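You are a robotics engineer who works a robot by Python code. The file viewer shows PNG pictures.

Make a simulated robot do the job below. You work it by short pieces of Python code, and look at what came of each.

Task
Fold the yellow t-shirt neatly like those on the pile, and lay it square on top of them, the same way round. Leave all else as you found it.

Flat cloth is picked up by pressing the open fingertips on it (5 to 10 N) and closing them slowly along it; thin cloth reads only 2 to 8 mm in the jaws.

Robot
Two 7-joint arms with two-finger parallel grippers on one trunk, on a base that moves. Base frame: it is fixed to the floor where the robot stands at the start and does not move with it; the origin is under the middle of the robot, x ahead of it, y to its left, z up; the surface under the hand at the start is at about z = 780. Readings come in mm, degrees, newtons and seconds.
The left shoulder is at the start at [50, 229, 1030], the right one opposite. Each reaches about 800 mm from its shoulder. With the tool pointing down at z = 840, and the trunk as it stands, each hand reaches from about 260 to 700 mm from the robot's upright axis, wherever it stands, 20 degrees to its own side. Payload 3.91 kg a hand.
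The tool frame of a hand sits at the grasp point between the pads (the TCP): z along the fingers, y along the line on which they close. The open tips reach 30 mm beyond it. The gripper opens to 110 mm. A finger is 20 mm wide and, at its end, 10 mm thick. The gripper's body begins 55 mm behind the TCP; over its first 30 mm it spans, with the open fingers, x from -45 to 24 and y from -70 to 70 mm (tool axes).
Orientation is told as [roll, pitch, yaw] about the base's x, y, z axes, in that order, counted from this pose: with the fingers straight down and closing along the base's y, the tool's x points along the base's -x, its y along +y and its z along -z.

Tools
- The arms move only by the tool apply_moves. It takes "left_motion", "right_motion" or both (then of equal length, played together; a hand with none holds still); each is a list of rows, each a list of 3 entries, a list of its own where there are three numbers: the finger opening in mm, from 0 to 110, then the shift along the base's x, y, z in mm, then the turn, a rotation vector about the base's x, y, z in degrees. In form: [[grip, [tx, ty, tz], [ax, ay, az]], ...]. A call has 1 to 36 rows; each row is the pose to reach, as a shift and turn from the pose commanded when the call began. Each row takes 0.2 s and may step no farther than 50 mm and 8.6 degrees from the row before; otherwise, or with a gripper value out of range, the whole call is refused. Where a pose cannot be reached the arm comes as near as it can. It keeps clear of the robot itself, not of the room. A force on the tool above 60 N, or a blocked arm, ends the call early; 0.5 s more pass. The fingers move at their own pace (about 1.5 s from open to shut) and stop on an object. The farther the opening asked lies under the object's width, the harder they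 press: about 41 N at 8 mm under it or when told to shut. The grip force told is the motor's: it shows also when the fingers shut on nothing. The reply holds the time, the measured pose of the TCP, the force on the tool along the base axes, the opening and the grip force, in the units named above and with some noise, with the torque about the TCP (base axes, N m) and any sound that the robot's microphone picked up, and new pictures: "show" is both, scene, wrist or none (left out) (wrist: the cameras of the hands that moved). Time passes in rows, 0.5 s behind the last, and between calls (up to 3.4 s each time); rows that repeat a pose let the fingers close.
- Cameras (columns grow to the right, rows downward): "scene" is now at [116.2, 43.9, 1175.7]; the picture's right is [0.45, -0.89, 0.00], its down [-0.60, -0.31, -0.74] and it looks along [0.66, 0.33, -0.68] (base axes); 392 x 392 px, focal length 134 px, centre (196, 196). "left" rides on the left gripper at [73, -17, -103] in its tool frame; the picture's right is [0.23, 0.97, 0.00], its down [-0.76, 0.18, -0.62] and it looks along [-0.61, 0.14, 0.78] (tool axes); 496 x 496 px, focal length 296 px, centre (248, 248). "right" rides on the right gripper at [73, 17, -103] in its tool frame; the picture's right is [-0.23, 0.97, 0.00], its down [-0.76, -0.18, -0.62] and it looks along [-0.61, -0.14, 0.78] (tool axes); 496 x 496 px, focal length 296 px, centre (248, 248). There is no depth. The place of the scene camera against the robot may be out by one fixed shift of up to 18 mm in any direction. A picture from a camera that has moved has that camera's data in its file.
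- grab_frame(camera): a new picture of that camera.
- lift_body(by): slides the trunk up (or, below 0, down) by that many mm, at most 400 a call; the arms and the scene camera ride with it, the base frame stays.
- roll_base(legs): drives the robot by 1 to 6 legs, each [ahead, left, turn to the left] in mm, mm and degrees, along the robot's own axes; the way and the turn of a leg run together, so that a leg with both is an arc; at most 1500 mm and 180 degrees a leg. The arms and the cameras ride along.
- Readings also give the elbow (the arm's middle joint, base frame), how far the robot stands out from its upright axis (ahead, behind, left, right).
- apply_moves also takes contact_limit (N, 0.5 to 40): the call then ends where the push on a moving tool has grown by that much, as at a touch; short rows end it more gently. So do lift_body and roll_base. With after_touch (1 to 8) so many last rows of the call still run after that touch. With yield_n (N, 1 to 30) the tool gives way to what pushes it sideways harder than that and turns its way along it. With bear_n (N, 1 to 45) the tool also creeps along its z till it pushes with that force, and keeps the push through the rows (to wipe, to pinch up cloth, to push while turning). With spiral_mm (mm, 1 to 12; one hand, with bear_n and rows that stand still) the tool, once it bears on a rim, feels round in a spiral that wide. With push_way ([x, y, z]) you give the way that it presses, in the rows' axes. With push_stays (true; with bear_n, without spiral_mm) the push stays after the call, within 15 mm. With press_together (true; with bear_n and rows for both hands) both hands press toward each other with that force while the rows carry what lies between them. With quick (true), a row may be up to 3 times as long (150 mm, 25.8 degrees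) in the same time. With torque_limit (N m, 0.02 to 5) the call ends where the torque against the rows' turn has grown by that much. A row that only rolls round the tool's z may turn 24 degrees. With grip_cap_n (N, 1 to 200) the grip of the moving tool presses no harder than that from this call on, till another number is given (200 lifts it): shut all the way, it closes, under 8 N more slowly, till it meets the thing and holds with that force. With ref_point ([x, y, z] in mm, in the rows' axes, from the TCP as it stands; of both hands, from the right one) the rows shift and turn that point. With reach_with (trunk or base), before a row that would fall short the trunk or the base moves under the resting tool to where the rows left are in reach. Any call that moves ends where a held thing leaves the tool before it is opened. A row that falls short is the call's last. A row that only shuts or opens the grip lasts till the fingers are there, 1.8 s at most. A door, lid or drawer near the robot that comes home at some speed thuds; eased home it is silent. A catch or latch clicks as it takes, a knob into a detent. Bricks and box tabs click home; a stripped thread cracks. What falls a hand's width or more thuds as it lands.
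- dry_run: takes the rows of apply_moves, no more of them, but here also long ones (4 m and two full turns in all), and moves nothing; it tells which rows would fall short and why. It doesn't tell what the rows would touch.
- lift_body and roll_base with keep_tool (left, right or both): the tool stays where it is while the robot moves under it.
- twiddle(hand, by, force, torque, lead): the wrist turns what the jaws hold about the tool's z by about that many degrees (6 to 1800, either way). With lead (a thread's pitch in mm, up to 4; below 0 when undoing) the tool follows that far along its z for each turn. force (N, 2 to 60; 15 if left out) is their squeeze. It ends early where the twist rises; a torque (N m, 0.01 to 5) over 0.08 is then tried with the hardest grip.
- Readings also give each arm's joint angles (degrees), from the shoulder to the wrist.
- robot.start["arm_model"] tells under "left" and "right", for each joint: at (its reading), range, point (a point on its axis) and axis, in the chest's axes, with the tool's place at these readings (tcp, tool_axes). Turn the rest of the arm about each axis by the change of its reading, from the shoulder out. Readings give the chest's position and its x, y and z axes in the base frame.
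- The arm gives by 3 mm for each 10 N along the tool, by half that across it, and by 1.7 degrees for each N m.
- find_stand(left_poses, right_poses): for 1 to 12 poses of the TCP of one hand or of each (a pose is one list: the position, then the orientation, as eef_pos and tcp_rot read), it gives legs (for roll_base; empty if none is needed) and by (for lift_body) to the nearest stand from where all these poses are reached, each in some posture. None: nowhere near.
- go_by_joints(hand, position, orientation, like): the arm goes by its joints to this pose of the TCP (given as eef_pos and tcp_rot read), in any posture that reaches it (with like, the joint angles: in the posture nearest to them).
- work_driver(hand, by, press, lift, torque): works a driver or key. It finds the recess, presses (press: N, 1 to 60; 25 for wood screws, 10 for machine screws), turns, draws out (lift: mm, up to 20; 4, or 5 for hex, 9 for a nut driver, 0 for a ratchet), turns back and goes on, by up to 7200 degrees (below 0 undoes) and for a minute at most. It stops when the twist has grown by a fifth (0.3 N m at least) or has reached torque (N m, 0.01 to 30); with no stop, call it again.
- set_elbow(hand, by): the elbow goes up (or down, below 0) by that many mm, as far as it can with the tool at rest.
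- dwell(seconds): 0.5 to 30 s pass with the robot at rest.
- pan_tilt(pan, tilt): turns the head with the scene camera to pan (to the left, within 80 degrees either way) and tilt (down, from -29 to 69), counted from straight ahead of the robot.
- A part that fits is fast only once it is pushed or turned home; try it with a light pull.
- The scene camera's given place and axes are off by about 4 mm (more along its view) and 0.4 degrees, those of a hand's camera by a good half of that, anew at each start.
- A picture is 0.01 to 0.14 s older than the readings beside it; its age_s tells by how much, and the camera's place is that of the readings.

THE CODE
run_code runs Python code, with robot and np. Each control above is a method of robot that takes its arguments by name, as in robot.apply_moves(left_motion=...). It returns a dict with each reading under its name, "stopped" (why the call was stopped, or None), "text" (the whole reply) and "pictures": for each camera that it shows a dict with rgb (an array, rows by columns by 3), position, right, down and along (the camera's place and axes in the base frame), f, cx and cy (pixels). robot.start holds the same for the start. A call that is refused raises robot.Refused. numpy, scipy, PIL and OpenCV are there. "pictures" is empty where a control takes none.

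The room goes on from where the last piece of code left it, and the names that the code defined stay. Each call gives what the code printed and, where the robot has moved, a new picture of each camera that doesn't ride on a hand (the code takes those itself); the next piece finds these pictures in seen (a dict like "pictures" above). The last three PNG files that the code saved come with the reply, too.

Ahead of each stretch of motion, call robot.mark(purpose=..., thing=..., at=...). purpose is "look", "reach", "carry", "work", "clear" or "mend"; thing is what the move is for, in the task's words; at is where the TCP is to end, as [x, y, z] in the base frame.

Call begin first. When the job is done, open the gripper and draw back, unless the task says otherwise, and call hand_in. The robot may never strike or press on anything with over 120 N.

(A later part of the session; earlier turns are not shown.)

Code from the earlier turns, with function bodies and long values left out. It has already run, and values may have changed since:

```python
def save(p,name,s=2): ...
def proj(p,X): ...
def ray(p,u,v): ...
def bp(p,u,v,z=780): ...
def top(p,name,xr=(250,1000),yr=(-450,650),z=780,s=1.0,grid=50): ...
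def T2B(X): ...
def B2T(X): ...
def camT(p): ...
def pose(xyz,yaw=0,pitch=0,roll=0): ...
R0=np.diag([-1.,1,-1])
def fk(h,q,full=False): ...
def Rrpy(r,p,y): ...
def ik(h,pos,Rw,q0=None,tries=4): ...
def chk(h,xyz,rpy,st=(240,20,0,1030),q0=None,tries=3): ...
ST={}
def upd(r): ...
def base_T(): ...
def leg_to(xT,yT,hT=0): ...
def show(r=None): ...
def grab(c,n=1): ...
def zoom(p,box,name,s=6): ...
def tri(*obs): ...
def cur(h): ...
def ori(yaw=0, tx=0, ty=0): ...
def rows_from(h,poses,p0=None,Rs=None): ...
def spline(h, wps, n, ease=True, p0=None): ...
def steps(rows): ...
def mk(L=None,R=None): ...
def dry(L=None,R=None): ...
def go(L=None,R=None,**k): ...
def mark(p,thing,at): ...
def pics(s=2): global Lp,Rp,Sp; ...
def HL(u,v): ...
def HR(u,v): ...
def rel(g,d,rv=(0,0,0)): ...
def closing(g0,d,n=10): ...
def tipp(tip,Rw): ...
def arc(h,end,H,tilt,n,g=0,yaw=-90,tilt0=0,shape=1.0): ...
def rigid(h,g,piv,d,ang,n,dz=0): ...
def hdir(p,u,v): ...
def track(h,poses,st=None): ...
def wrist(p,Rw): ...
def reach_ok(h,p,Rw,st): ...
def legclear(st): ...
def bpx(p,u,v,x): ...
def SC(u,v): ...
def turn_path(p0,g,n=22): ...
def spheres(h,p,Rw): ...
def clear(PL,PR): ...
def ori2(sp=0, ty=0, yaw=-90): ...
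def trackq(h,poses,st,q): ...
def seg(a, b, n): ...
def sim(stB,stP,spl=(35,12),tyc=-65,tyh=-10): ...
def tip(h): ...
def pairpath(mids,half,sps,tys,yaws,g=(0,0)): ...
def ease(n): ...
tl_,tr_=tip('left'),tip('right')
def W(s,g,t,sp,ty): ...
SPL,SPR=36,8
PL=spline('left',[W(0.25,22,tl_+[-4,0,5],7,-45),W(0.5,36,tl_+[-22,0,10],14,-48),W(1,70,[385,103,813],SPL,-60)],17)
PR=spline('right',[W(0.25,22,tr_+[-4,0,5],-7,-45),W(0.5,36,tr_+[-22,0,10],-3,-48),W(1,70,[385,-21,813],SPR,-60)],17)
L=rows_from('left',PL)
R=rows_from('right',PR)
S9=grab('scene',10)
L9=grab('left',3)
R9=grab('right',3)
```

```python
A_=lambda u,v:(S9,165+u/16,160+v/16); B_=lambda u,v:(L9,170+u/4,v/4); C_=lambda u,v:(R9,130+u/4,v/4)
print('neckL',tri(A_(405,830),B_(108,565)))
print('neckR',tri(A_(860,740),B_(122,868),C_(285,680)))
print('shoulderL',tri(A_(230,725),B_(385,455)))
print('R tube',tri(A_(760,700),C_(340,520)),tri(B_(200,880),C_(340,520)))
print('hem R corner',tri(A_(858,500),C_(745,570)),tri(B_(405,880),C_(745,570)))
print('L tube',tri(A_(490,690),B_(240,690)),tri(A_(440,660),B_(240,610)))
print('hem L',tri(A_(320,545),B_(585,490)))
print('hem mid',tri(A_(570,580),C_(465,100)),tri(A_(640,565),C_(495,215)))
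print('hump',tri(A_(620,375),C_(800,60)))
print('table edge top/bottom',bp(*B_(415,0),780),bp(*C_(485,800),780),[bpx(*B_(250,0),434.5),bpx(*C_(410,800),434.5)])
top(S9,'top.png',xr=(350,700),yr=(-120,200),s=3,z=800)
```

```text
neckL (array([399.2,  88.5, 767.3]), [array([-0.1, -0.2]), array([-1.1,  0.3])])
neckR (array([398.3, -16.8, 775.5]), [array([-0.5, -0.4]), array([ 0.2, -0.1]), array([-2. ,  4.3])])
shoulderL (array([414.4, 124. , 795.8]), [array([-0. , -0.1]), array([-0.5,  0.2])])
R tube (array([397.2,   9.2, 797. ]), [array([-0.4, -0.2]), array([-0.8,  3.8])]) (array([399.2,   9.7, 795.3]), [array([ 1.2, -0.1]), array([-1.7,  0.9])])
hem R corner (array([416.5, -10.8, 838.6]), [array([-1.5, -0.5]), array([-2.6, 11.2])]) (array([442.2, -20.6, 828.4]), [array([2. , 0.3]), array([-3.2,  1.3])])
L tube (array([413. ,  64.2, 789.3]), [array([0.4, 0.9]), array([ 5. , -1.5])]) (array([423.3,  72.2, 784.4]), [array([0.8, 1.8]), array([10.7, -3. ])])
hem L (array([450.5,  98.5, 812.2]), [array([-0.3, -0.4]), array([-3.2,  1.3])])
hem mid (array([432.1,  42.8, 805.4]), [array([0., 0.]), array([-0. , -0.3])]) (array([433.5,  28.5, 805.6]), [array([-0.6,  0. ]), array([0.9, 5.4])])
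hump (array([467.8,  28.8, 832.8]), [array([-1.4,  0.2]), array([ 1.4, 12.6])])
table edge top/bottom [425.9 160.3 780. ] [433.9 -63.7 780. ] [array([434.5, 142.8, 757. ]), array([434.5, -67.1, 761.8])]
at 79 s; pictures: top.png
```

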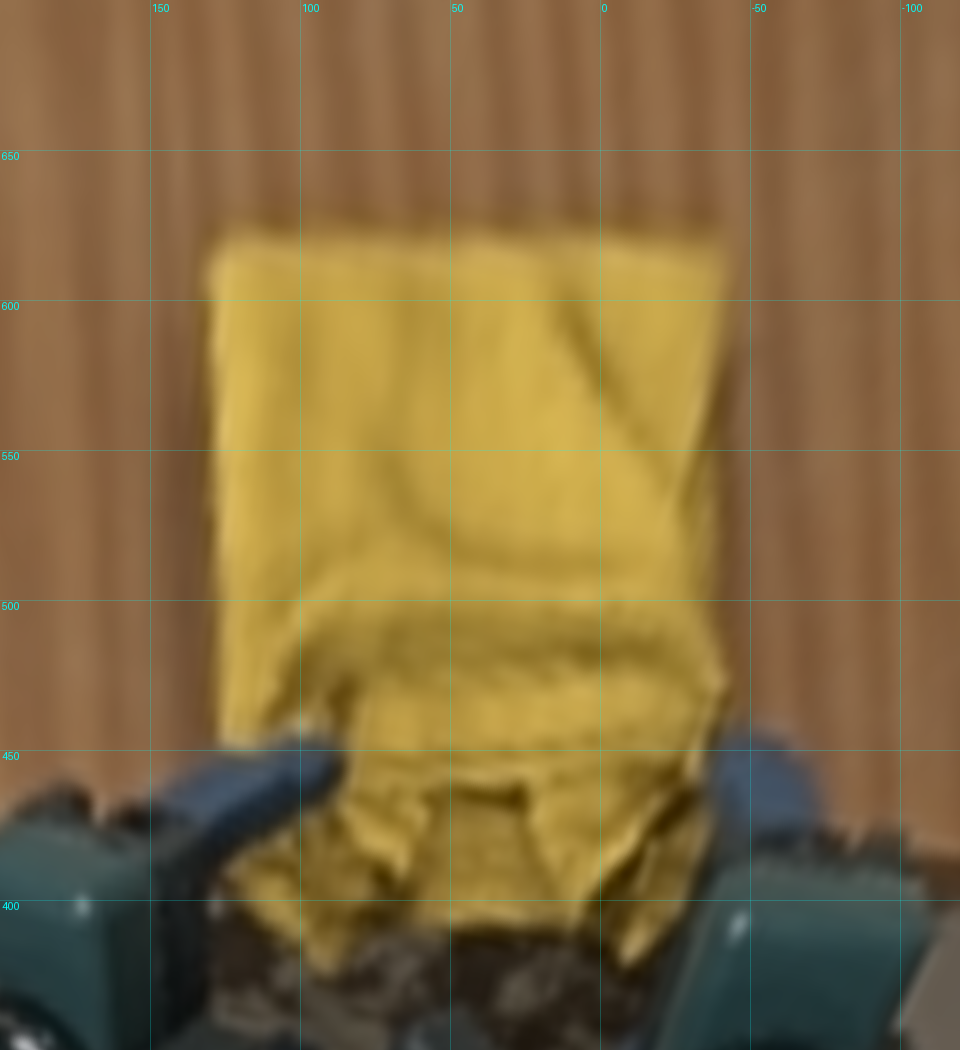

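```python
def upper(e,g,sp,ty):
    # pose from the upper finger's inner tip edge e
    Rw=ori2(sp,ty); ax=(Rw@R0)[:,1]; t=np.array(e,float)-ax*g/2
    return (g,tipp(t,Rw),Rw)
def boxd(P_,lo,hi): 
    d=np.maximum(np.maximum(np.array(lo)-P_,P_-np.array(hi)),0); return np.linalg.norm(d,axis=1)
def tclear(h,pose):
    g,p,Rw=pose; A,ra=spheres(h,p,Rw); A,ra=A[:-2],ra[:-2]
    F=np.array([[x,y,z] for x in(-10,10) for y in(-g/2,-g/2-10) for z in np.linspace(30,-55,12)]); F=np.array(p)+F@(Rw@R0).T
    f=lambda Q,r: min((boxd(Q,[434,-440,757],[1020,353,780.5])-r).min(),(boxd(Q,[460,-420,680],[1000,330,758])-r).min())
    return round(f(A,ra)),round(f(F,0))
for sp in (36,30,25,20):
    print(sp,[tclear('left',upper([x,100,z],110,sp,ty)) for x,z,ty in((500,803,-60),(490,803,-60),(500,803,-52),(470,800,-60),(435,797,-60))])
print([tclear('right',upper([x,-18,z],110,0,ty)) for x,z,ty in((500,803,-60),(490,803,-60),(500,803,-52),(470,800,-60),(435,797,-60))])
for spl,spr,yl,yr in((36,8,100,-20),(30,2,98,-20),(25,-3,98,-20),(30,4,98,-20)):
    print(spl,spr,clear([upper([490,yl,803],110,spl,-60)],[upper([490,yr,803],110,spr,-60)]))
```

```text
36 [(5, 10), (15, 20), (9, 23), (35, 40), (67, 75)]
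30 [(18, 11), (28, 21), (22, 24), (44, 41), (73, 76)]
25 [(24, 11), (34, 21), (32, 24), (49, 41), (78, 76)]
20 [(28, 12), (38, 22), (36, 25), (53, 42), (82, 76)]
[(30, 15), (38, 25), (38, 28), (54, 45), (86, 77)]
36 8 [24.]
30 2 [30.]
25 -3 [33.]
30 4 [24.]
at 79 s; pictures: none, as the robot has not moved
```

```python
SPL,SPR=30,3
def U(s,e,g,sp,ty=-60):
    g,p,Rw=upper(e,g,sp,ty); return (s,g,p,Rw)
def strokew(y,sp): return [U(0.25,[428,y,847],110,sp),U(0.45,[468,y,844],110,sp),U(0.6,[494,y,830],110,sp),U(0.72,[499,y,808],110,sp),U(0.8,[492,y,802],110,sp),U(1,[465,y,799],110,sp)]
PL=spline('left',strokew(98,SPL),20); PR=spline('right',strokew(-20,SPR),20)
L=rows_from('left',PL); R=rows_from('right',PR); dry(L,R); print(clear(PL,PR)); print([tclear('left',p) for p in PL]); print([tclear('right',p) for p in PR])
```

```text
[(np.float64(14.4), np.float64(1.3)), (np.float64(14.3), np.float64(1.0))] right hand would fall short: row 15, 16, 17, 18, 19, 20 (row 15: joint 3, 5 at its end (1 is at the shoulder); short by 8.0 mm and 1.0 degrees; another posture of the arm reaches the last pose; with reach_with the robot looks for a place from which the rows are in reach)
[26. 26. 27. 27. 27. 27. 27. 27. 27. 27. 27. 27. 27. 27. 27. 27. 27. 27.
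 27. 27.]
[(104, 62), (105, 63), (105, 64), (104, 63), (102, 61), (98, 57), (89, 48), (76, 35), (63, 22), (50, 15), (36, 15), (27, 15), (20, 12), (20, 13), (26, 19), (32, 24), (36, 30), (40, 36), (44, 41), (48, 46)]
[(135, 66), (133, 67), (129, 67), (125, 67), (120, 65), (115, 61), (107, 52), (94, 38), (81, 25), (69, 15), (55, 15), (46, 19), (37, 16), (35, 17), (37, 23), (41, 28), (46, 34), (51, 40), (55, 45), (60, 50)]
at 79 s; pictures: scene
```

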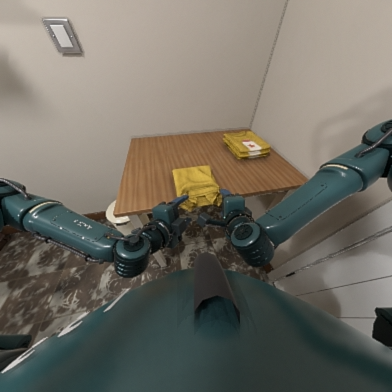

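```python
def strokew(y,sp,ty):
    c=np.sin(np.radians(90+ty)); 
    return [U(0.22,[432,y,842],108,sp,ty-4),U(0.42,[470,y,838],110,sp,ty),U(0.58,[495,y,827],110,sp,ty),U(0.7,[500,y,808],110,sp,ty),U(0.78,[495,y,802],106,sp,ty),U(1,[472,y,799],80,sp,ty)]
for ty in (-56,-53,-50):
    PL=spline('left',strokew(98,SPL,ty),20); PR=spline('right',strokew(-20,SPR,ty),20)
    EL=[upper([x,98,z],g,SPL,ty) for x,z,g in((455,797,50),(440,795,22),(432,793,8))]; ER=[upper([x,-20,z],g,SPR,ty) for x,z,g in((455,797,50),(440,795,22),(432,793,8))]
    print(ty); dry(rows_from('left',PL+EL),rows_from('right',PR+ER)); print(np.array([tclear('left',p) for p in PL+EL]).T); print(np.array([tclear('right',p) for p in PR+ER]).T)
```

```text
-56
[(np.float64(13.5), np.float64(1.6)), (np.float64(13.5), np.float64(1.6))] every row is in reach
[[103 102 101  99  95  88  79  68  58  46  35  27  21  22  25  28  31  35
   38  41  52  62  68]
 [ 61  61  60  58  55  49  41  32  23  18  17  20  17  19  21  23  25  26
   27  24   5   2   4]]
[[133 129 124 118 112 105  96  86  76  65  54  45  38  38  40  42  45  49
   52  56  69  80  85]
 [ 65  65  64  62  58  52  44  35  25  18  17  22  21  22  25  27  28  30
   27  24   7   6   8]]
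-53
[(np.float64(12.8), np.float64(1.5)), (np.float64(12.8), np.float64(1.5))] every row is in reach
[[103 104 103 101  97  91  82  72  62  50  39  31  24  24  27  30  33  36
   39  42  53  63  68]
 [ 62  62  62  61  59  54  46  36  26  18  17  22  22  23  26  27  29  29
   26  24   6   3   4]]
[[134 130 126 120 114 108 100  89  80  69  58  49  41  40  43  45  48  51
   55  58  70  81  86]
 [ 65  66  66  65  62  57  49  39  28  19  17  22  26  27  29  31  31  29
   26  24   9   7   9]]
-50
[(np.float64(12.4), np.float64(1.8)), (np.float64(12.4), np.float64(1.6))] every row is in reach
[[104 105 105 103 100  95  85  75  65  54  43  34  27  26  29  32  35  38
   41  44  55  64  69]
 [ 63  64  65  65  63  59  50  40  29  19  17  21  27  28  30  32  30  28
   26  23   7   4   5]]
[[134 131 127 122 116 111 103  93  84  73  62  53  44  43  45  48  51  54
   57  60  72  82  86]
 [ 66  68  69  68  66  62  54  43  32  21  17  21  28  31  32  32  31  28
   26  23  11   8   9]]
at 79 s; pictures: scene
```

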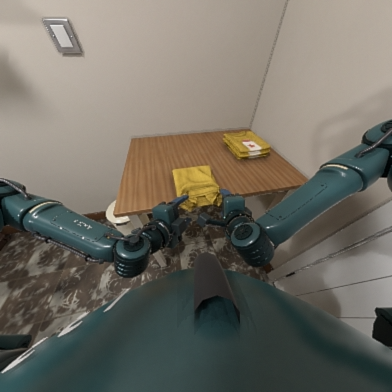

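```python
TY=-55
PL=spline('left',strokew(98,SPL,TY),20); PR=spline('right',strokew(-20,SPR,TY),20)
mark('work','yellow t-shirt (smooth the hem toward the collar)',PL[-1][1])
r=go(rows_from('left',PL),rows_from('right',PR)); pics()
S9=grab('scene',8); top(S9,'top.png',xr=(350,700),yr=(-120,200),s=3,z=800)
```

```text
["left joints allow a turn about the tool's z of: [240.0, -230.0]", "right joints allow a turn about the tool's z of: [150.0, -220.0]"]
left T [430.1 114.4 781. ] [  58.9  -17.2 -115.3] F [-0.1 -0.2 -0.3] grip 79.9 0.3 elbow [370.3 491.5 958.1] q [  75.   38. -110.  129.   -2.  -68.   24.]
right T [426.4 -17.4 782.1] [ 55.1  -1.9 -92.6] F [ 0.1  0.6 -0.1] grip 79.9 0.1 elbow [ 266.1 -239.  1080.4] q [ 103.   21. -134.  126. -162.   74.   34.]
t 83.0 baseT [ -4.6 154.1 -11.9] chest z 1029.8 stopped None
at 83 s; pictures: scene, hands.png, scene.png, top.png
```

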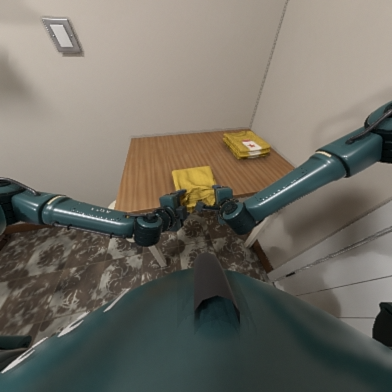

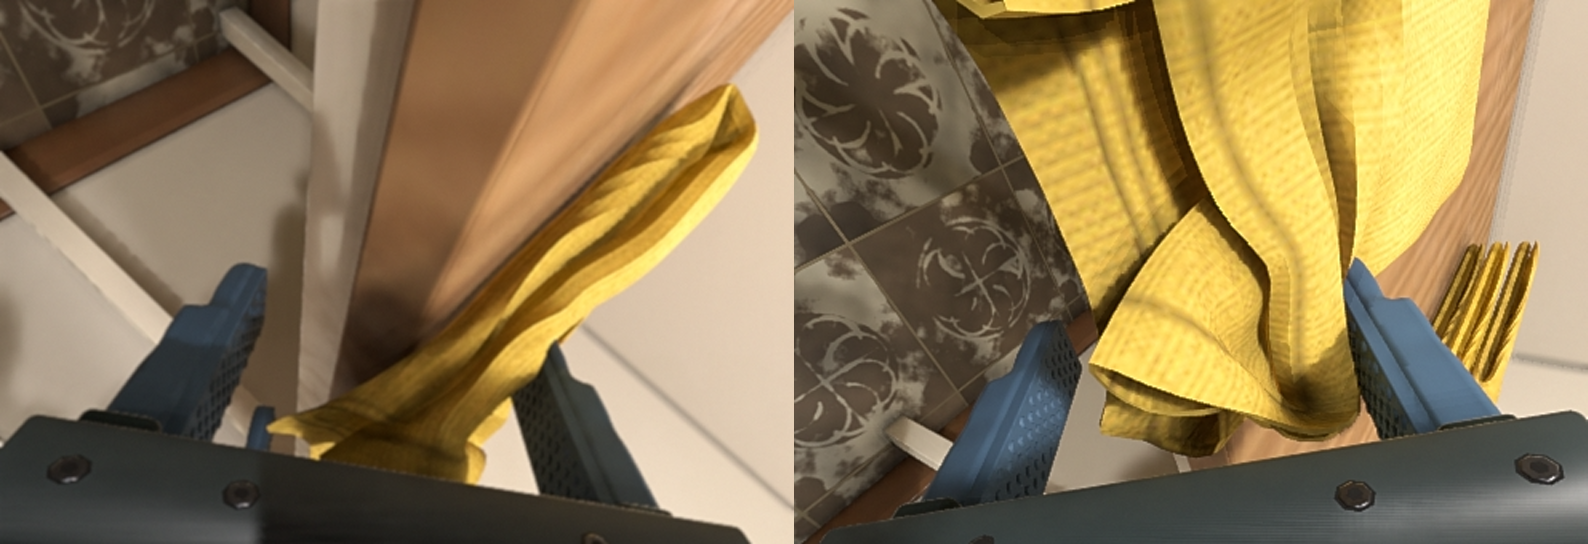

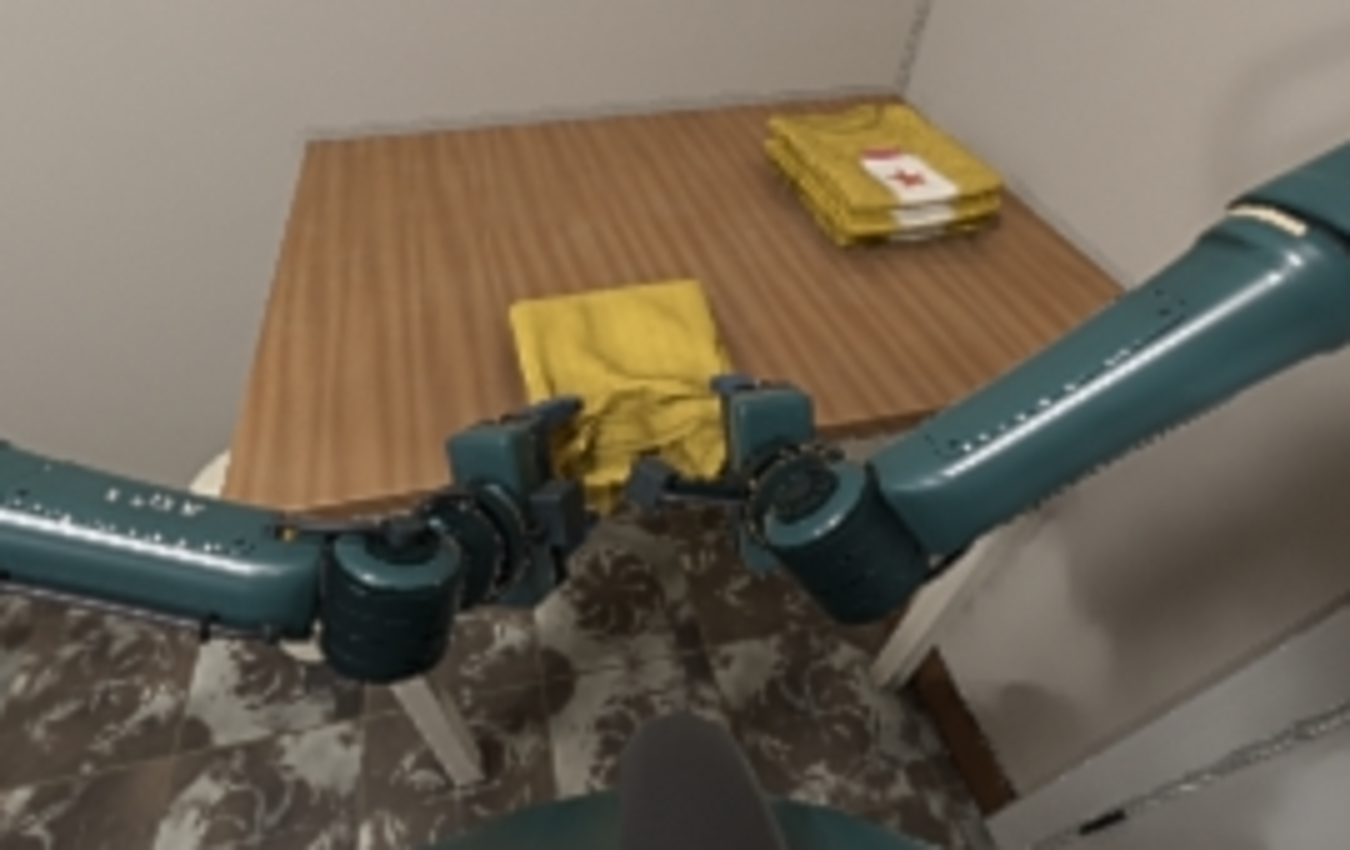

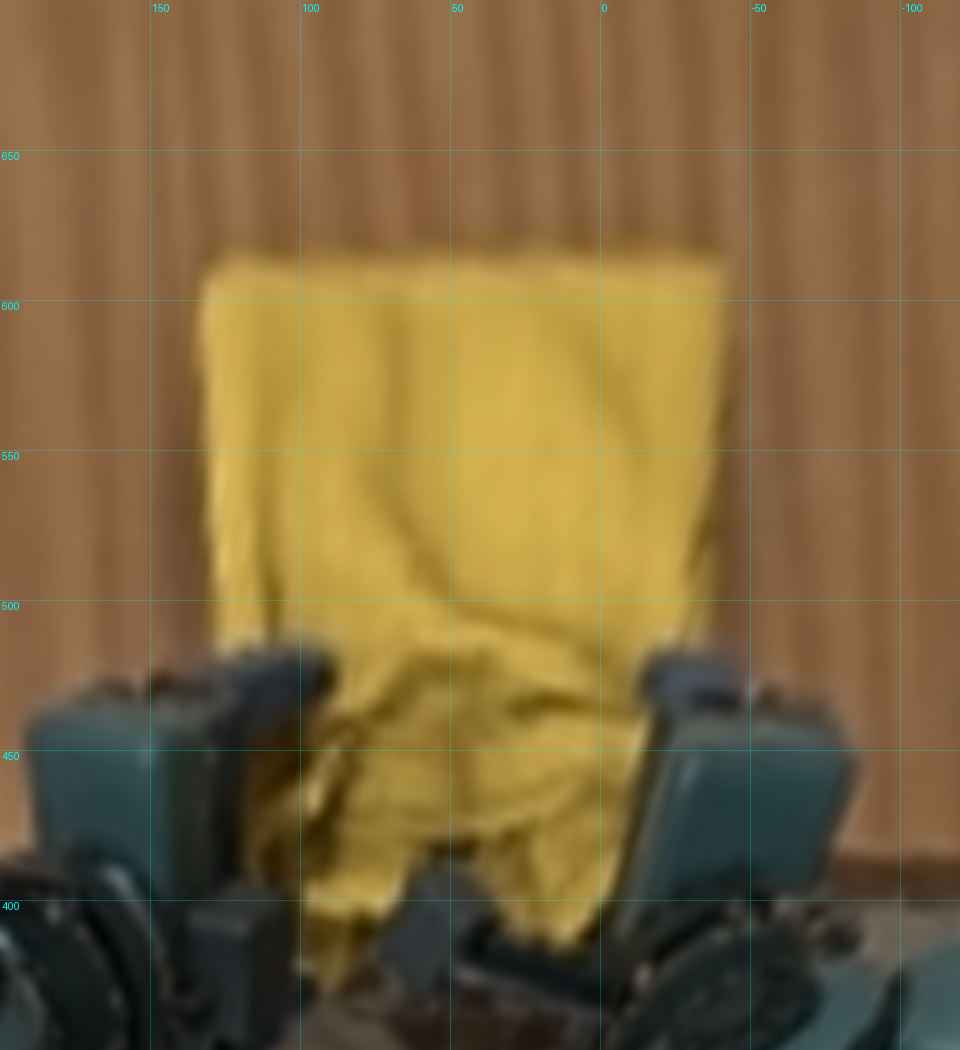

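```python
PL=spline('left',[U(0.5,[452,98,797],80,SPL,TY),U(1,[434,98,795],80,SPL,TY)],7); PR=spline('right',[U(0.5,[452,-20,797],80,SPR,TY),U(1,[434,-20,795],80,SPR,TY)],7)
L=rows_from('left',PL); R=rows_from('right',PR); dry(L,R)
r=go(L,R); pics()
S9=grab('scene',8); top(S9,'top.png',xr=(330,680),yr=(-120,200),s=3,z=800)
```

```text
[(np.float64(7.5), np.float64(0.2)), (np.float64(7.3), np.float64(0.1))] every row is in reach
["left joints allow a turn about the tool's z of: [240.0, -230.0]", "right joints allow a turn about the tool's z of: [130.0, -220.0]"]
left T [388.3 112.3 776.7] [  58.9  -16.7 -115.4] F [-0.8  0.   0.2] grip 79.9 0.1 elbow [371.6 475.4 940.4] q [  71.   36. -111.  134.   -5.  -77.   25.]
right T [384.5 -17.2 780. ] [ 55.1  -1.9 -92.6] F [0.  0.1 0.4] grip 79.9 0.2 elbow [ 269.1 -221.8 1095. ] q [ 106.   17. -139.  133. -164.   79.   42.]
t 84.9 baseT [ -4.6 154.1 -11.9] chest z 1028.4 stopped None
at 86 s; pictures: scene, hands.png, scene.png, top.png
```

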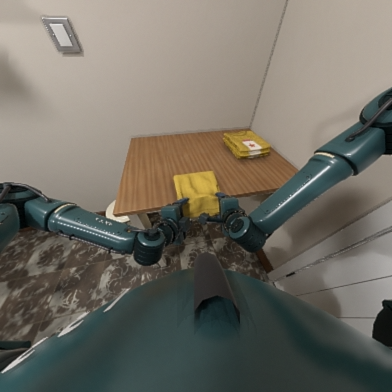

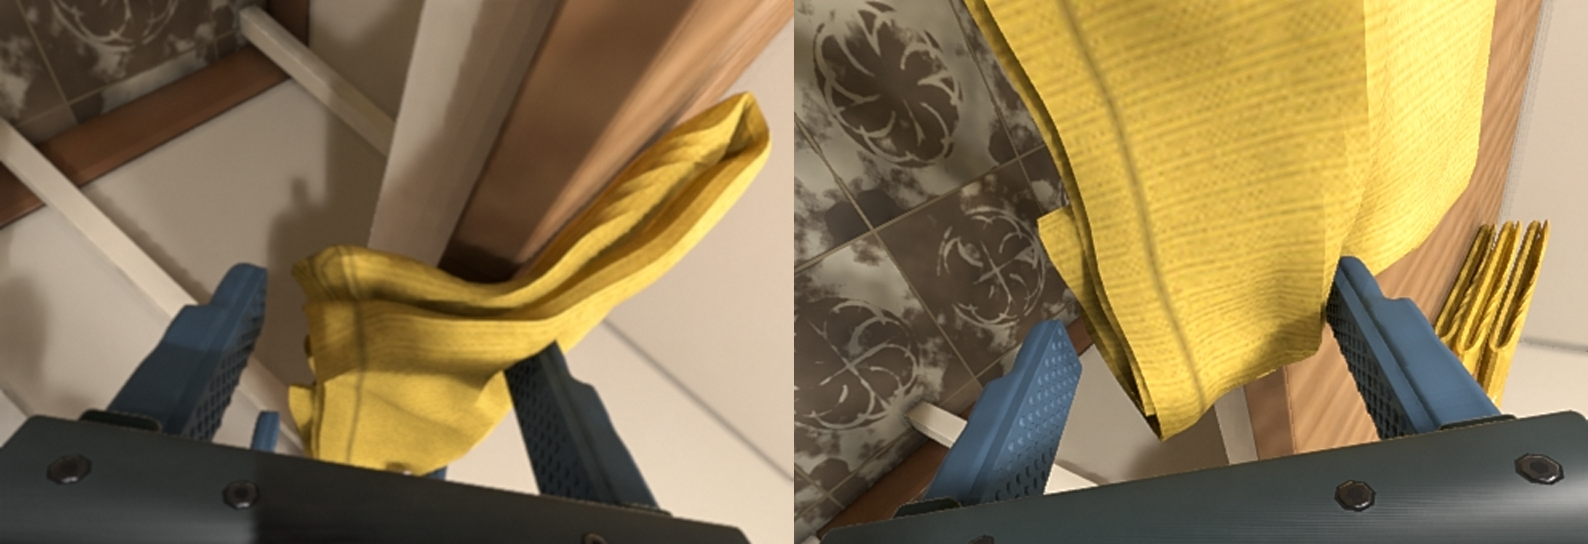

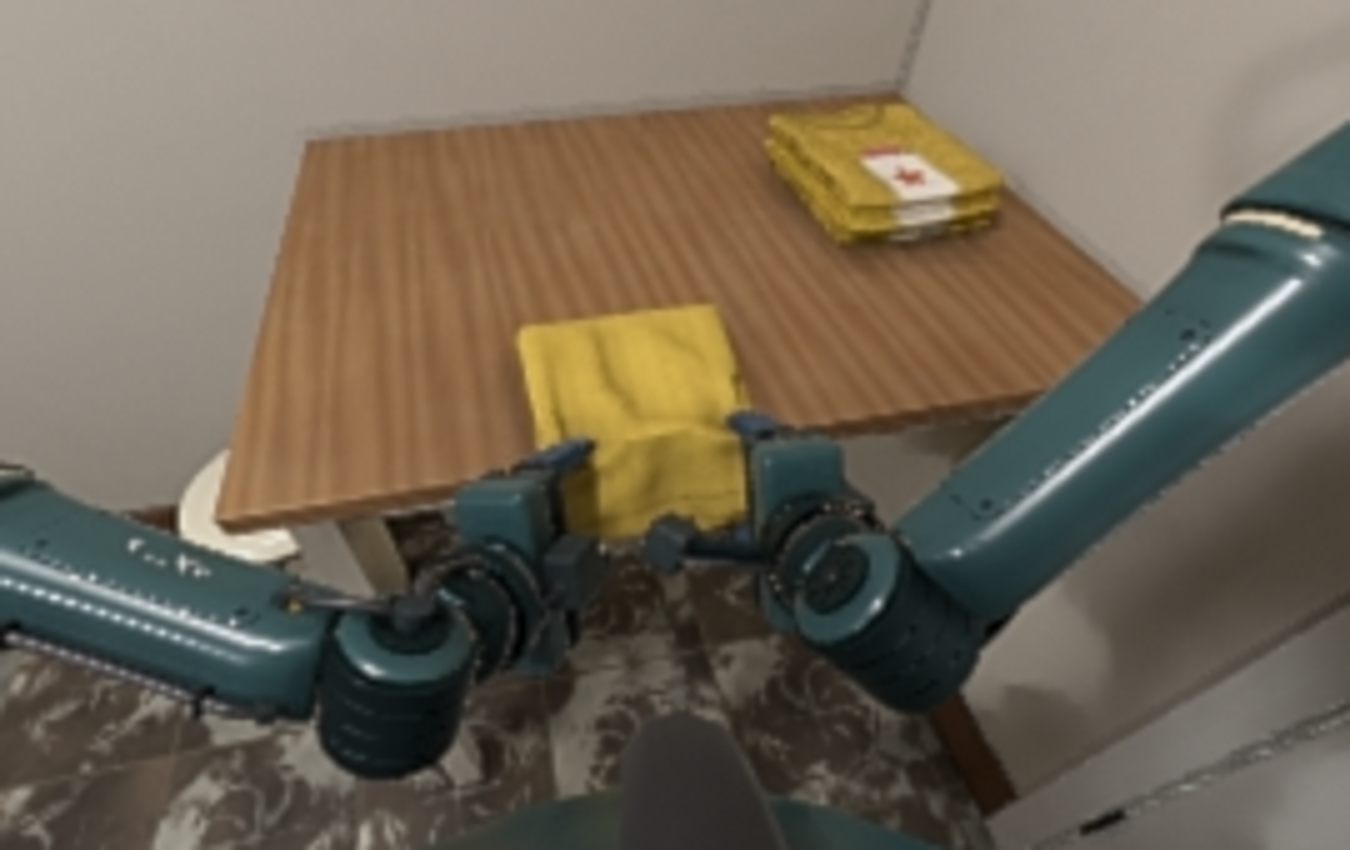

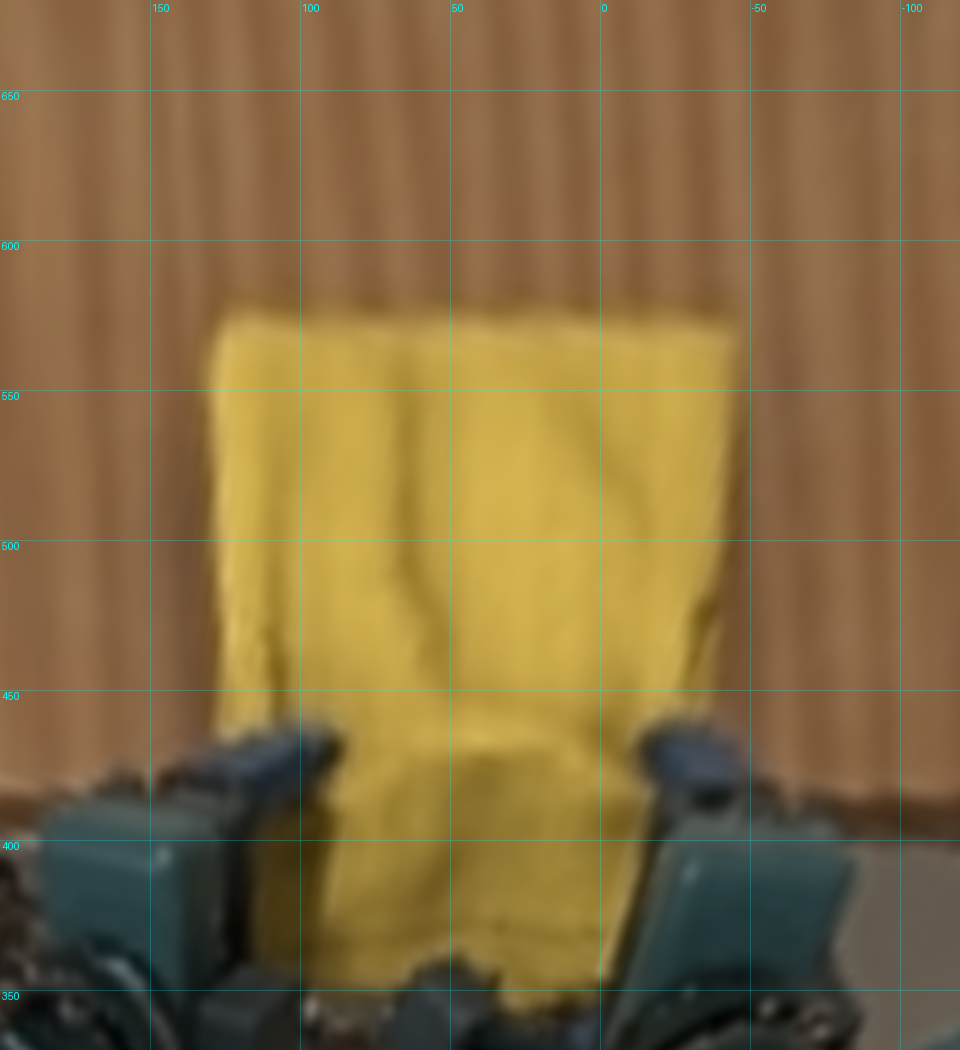

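```python
L9=grab('left',3); R9=grab('right',3)
zoom(S9,(165,165,235,225),'a.png',16); zoom(L9,(140,40,496,330),'b.png',3); zoom(R9,(80,0,420,300),'c.png',3)
def bpy(p,u,v,y):
    d=ray(p,u,v); o=np.array(p['position']); return o+d*(y-o[1])/d[1]
print('cams',L9['position'],R9['position'])
print('left side',[bpy(*HL(u,v),124) for u,v in[(325,248),(420,268),(500,287),(560,240),(745,92),(770,135)]])
print('hem left',[bpy(*HL(u,v),112) for u,v in[(305,312),(420,325),(520,335),(600,300)]],'neck',bpy(*HL(293,268),88))
print('hem right',[bpy(*HR(u,v),-35) for u,v in[(1163,440),(1240,385),(1320,350)]],'flap',bpy(*HR(1037,215),12),bpy(*HL(290,388),12),tri(HR(1037,215),HL(290,388)))
print('hem mid',[bpy(*HR(u,v),y) for u,v,y in[(985,0,60),(1065,180,20)]])
```

```text
cams [334.2 225.5 791.8] [313.3  61.8 850.7]
left side [array([393.8, 124. , 740.8]), array([408.5, 124. , 761.1]), array([421. , 124. , 779.6]), array([448.4, 124. , 782.2]), array([571.6, 124. , 792.8]), array([558.4, 124. , 810.5])]
hem left [array([382. , 112. , 745.9]), array([402.8, 112. , 769.9]), array([422.8, 112. , 792.4]), array([453.3, 112. , 803.4])] neck [400.9  88.  721.6]
hem right [array([373.5, -35. , 773.1]), array([402. , -35. , 782.6]), array([425.3, -35. , 798.8])] flap [412.2  12.  703.6] [390.4  12.  730.2] (array([389.2,  22.6, 734.3]), [array([-4.1,  1.9]), array([ 2.8, -0.6])])
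hem mid [array([285.2,  60. , 887.3]), array([421.8,  20. , 713.1])]
at 86 s; pictures: a.png, b.png, c.png
```

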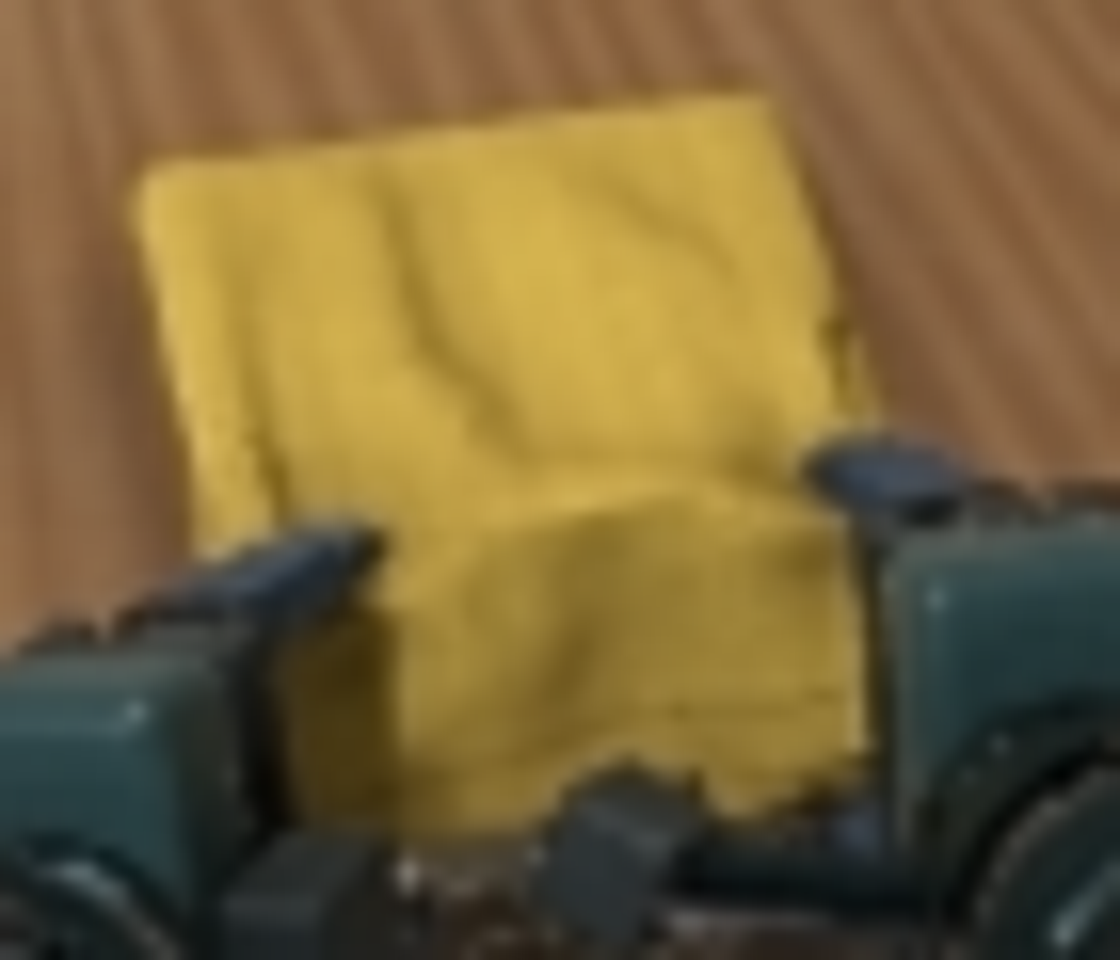

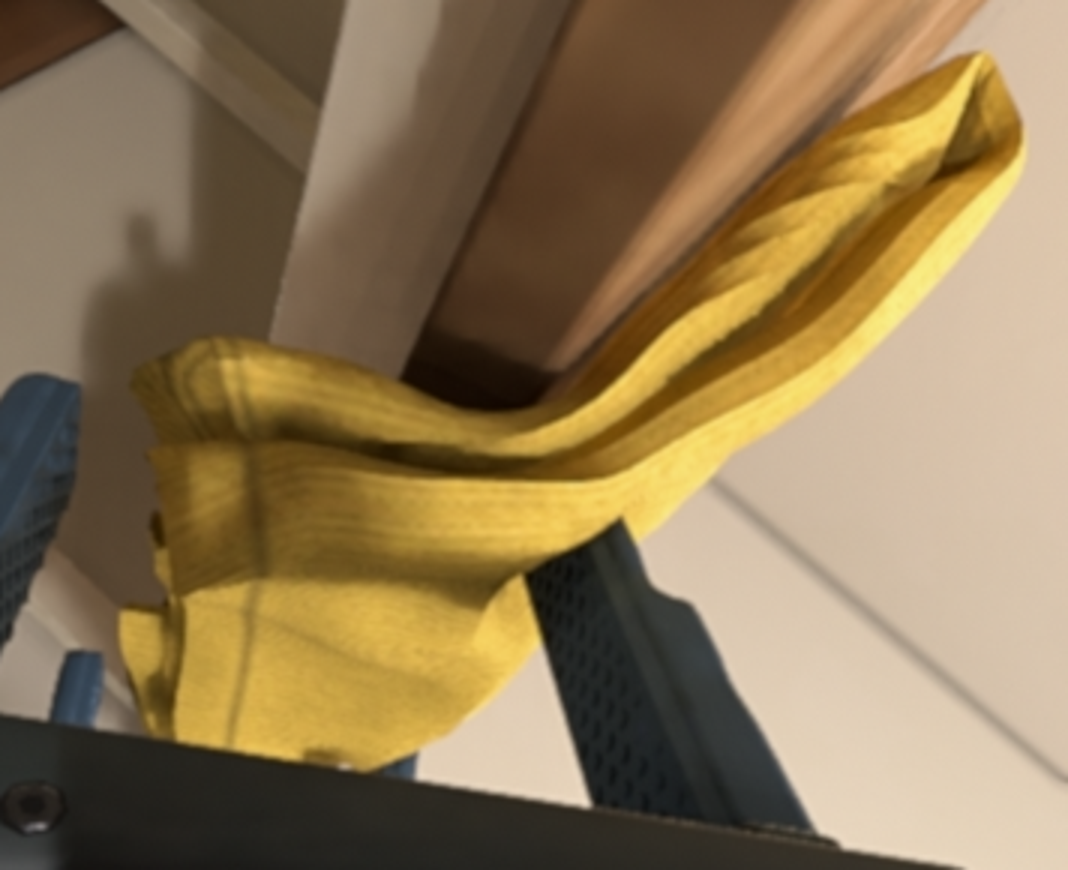

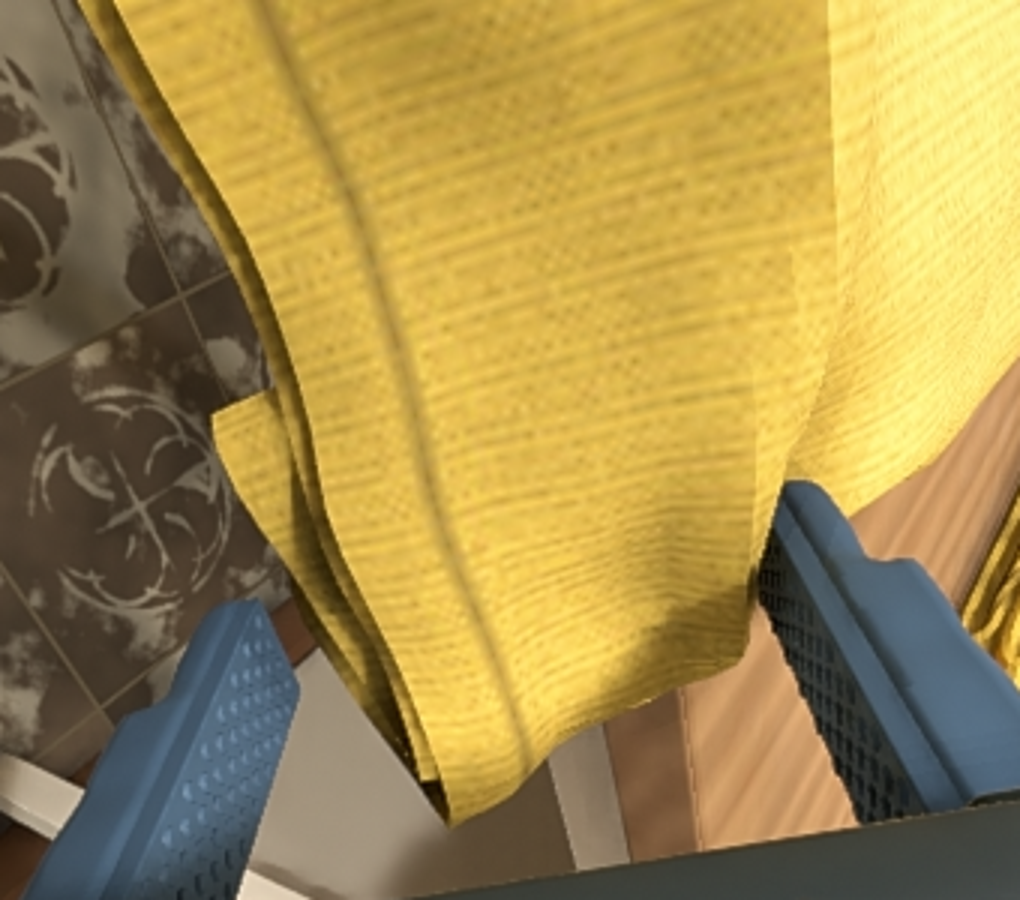

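```python
rows=[rel(80,[3,0,-1.5])]+[rel(80,[4,0,-3])]*3+[rel(80,[4+30*s,0,-3]) for s in ease(8)]
dry(rows,rows)
mark('work','yellow t-shirt (slide it back for the clamp)',cur('left')[0]+[34,0,-4])
r=go(rows,rows,bear_n=2.5,push_way=[0,0,-1]); pics()
def uedge(h):
    c,Rw=cur(h); return tip(h)+(Rw@R0)[:,1]*ST[h+'_grip_width']/2
print(uedge('left'),uedge('right'))
S9=grab('scene',8); top(S9,'top.png',xr=(330,680),yr=(-120,200),s=3,z=800)
```

```text
[(np.float64(4.7), np.float64(0.0)), (np.float64(4.7), np.float64(0.0))] every row is in reach
["left joints allow a turn about the tool's z of: [240.0, -230.0]", "right joints allow a turn about the tool's z of: [140.0, -220.0]"]
left T [422.  112.2 771.9] [  58.9  -16.6 -115.4] F [-0.4 -0.3  2.9] grip 80.0 1.3 elbow [370.1 487.6 946.5] q [  73.   38. -110.  129.   -4.  -70.   24.]
right T [418.3 -18.4 773.4] [ 55.3  -2.  -92.6] F [-0.7 -0.1  2.5] grip 80.3 0.9 elbow [ 271.8 -217.9 1092.8] q [ 105.   17. -139.  126. -163.   74.   40.]
t 88.7 baseT [ -4.6 154.1 -11.9] chest z 1028.6 stopped None
[466.2  97.2 789.9] [465.8 -20.  789.3]
at 89 s; pictures: scene, hands.png, scene.png, top.png
```

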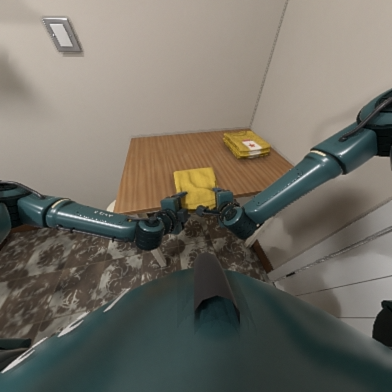

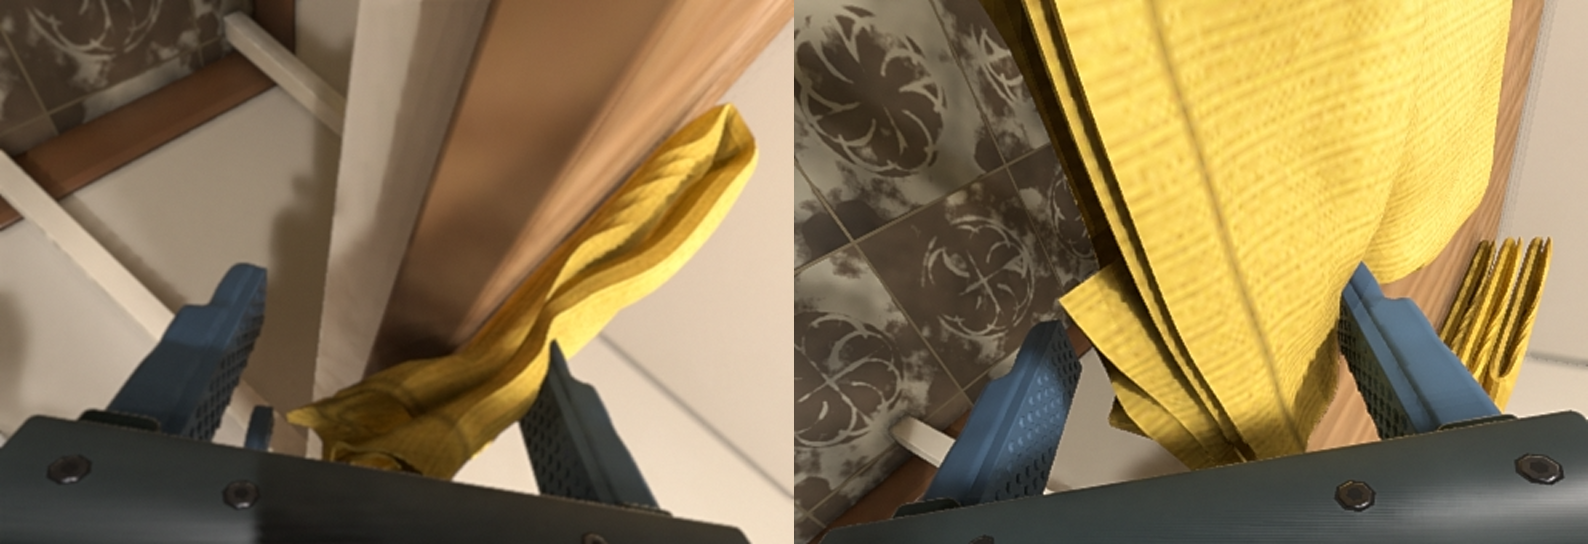

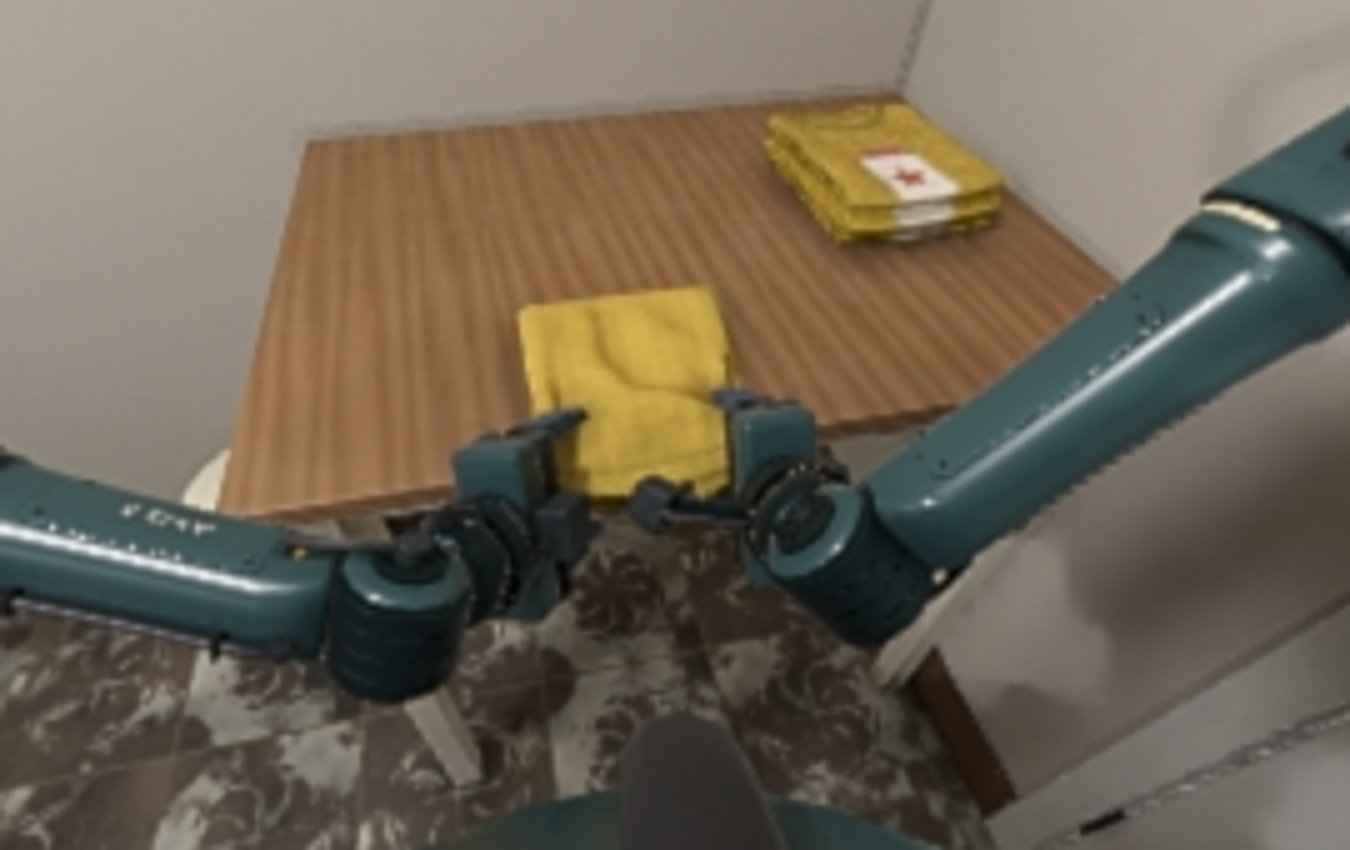

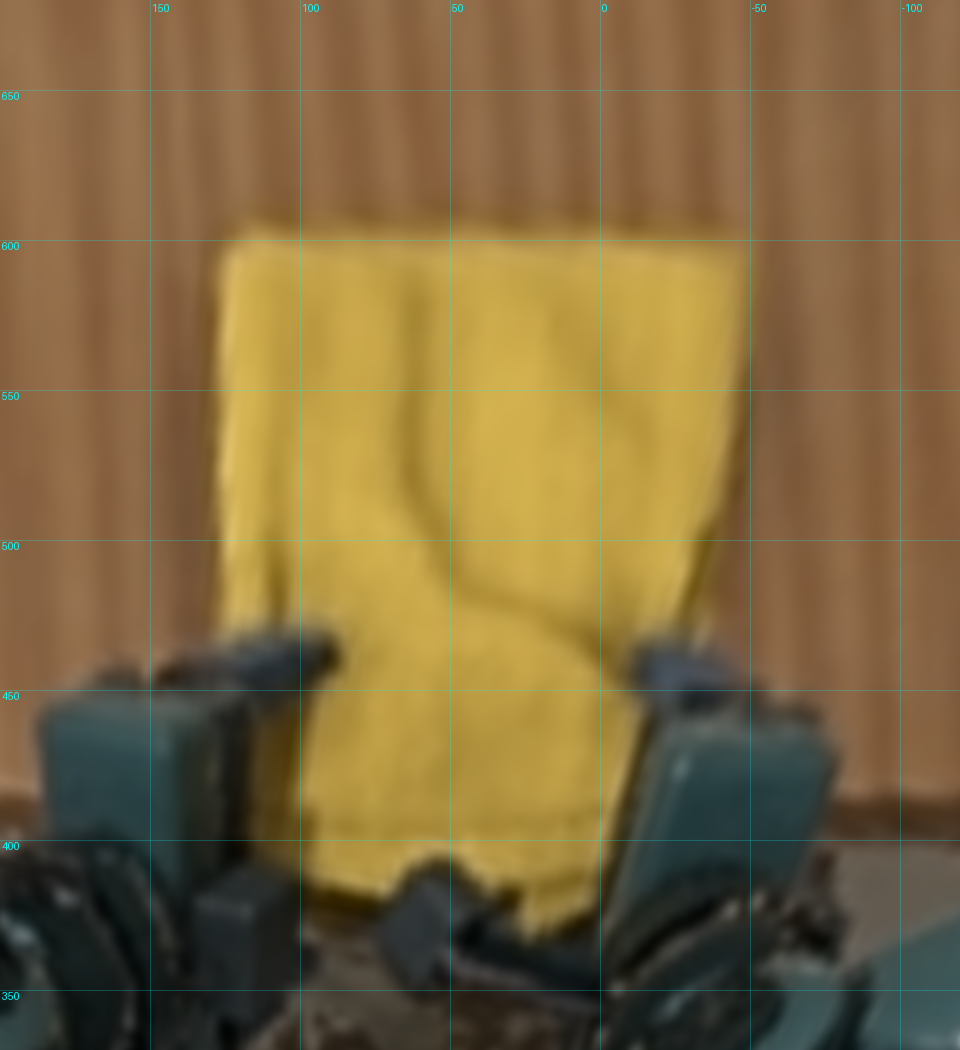

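```python
def LW(s,e,g,sp,ty=TY):
    Rw=ori2(sp,ty); ax=(Rw@R0)[:,1]; t=np.array(e,float)+ax*g/2
    return (s,g,tipp(t,Rw),Rw)
def clampw(y0,y,sp,dx=0): return [LW(0.18,[421+dx,y0,737],80,sp),LW(0.36,[424+dx,(y0+y)/2,752],72,sp),LW(0.54,[425+dx,y,768],56,sp),LW(0.72,[424+dx,y,781],38,sp),LW(0.87,[423+dx,y,787],21,sp),LW(1,[423+dx,y,789],8,sp)]
PL=spline('left',clampw(97,99,SPL),14,ease=False); PR=spline('right',clampw(-20,-14,SPR,2),14,ease=False)
PL+=[(0,)+PL[-1][1:]]*2; PR+=[(0,)+PR[-1][1:]]*2
L=rows_from('left',PL); R=rows_from('right',PR); dry(L,R); print(clear(PL,PR)); print(np.array([tclear('left',p) for p in PL]).T[1],np.array([tclear('right',p) for p in PR]).T[1],np.round([p[0] for p in PL]))
mark('reach','yellow t-shirt (clamp the collar end)',PL[-1][1])
r=go(L,R,grip_cap_n=16); pics(); print(tip('left'),tip('right'))
S9=grab('scene',8); top(S9,'top.png',xr=(330,680),yr=(-120,200),s=3,z=800)
```

```text
[(np.float64(5.2), np.float64(0.1)), (np.float64(5.8), np.float64(0.2))] every row is in reach
[26. 26. 25. 25. 24. 23. 22. 22. 22. 22. 22. 22. 22. 22. 22. 22.]
[30 26 22 16 10  5  5  5  5  6  6  8  9  9 10 10] [30 25 20 15  9  7  7  7  7  8  9 10 12 12 12 12] [80. 80. 80. 76. 72. 67. 60. 53. 46. 39. 31. 22. 15.  8.  0.  0.]
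["left joints allow a turn about the tool's z of: [240.0, -230.0]", "right joints allow a turn about the tool's z of: [160.0, -220.0]"]
left T [404.3 114.  808.2] [  58.9  -16.6 -115.2] F [0.4 0.2 1.3] grip 6.0 31.7 elbow [371.3 485.6 961.7] q [  75.   38. -107.  136.    1.  -76.   22.]
right T [403.7 -12.5 809.1] [ 55.1  -1.4 -92.1] F [1.  0.9 2. ] grip 7.4 17.9 elbow [ 258.1 -237.7 1104.7] q [ 107.   21. -133.  132. -159.   76.   35.]
t 94.0 baseT [ -4.6 154.1 -11.9] chest z 1031.1 stopped None
[425.6  99.  793.3] [428.2 -13.9 791.9]
at 94 s; pictures: scene, hands.png, scene.png, top.png
```

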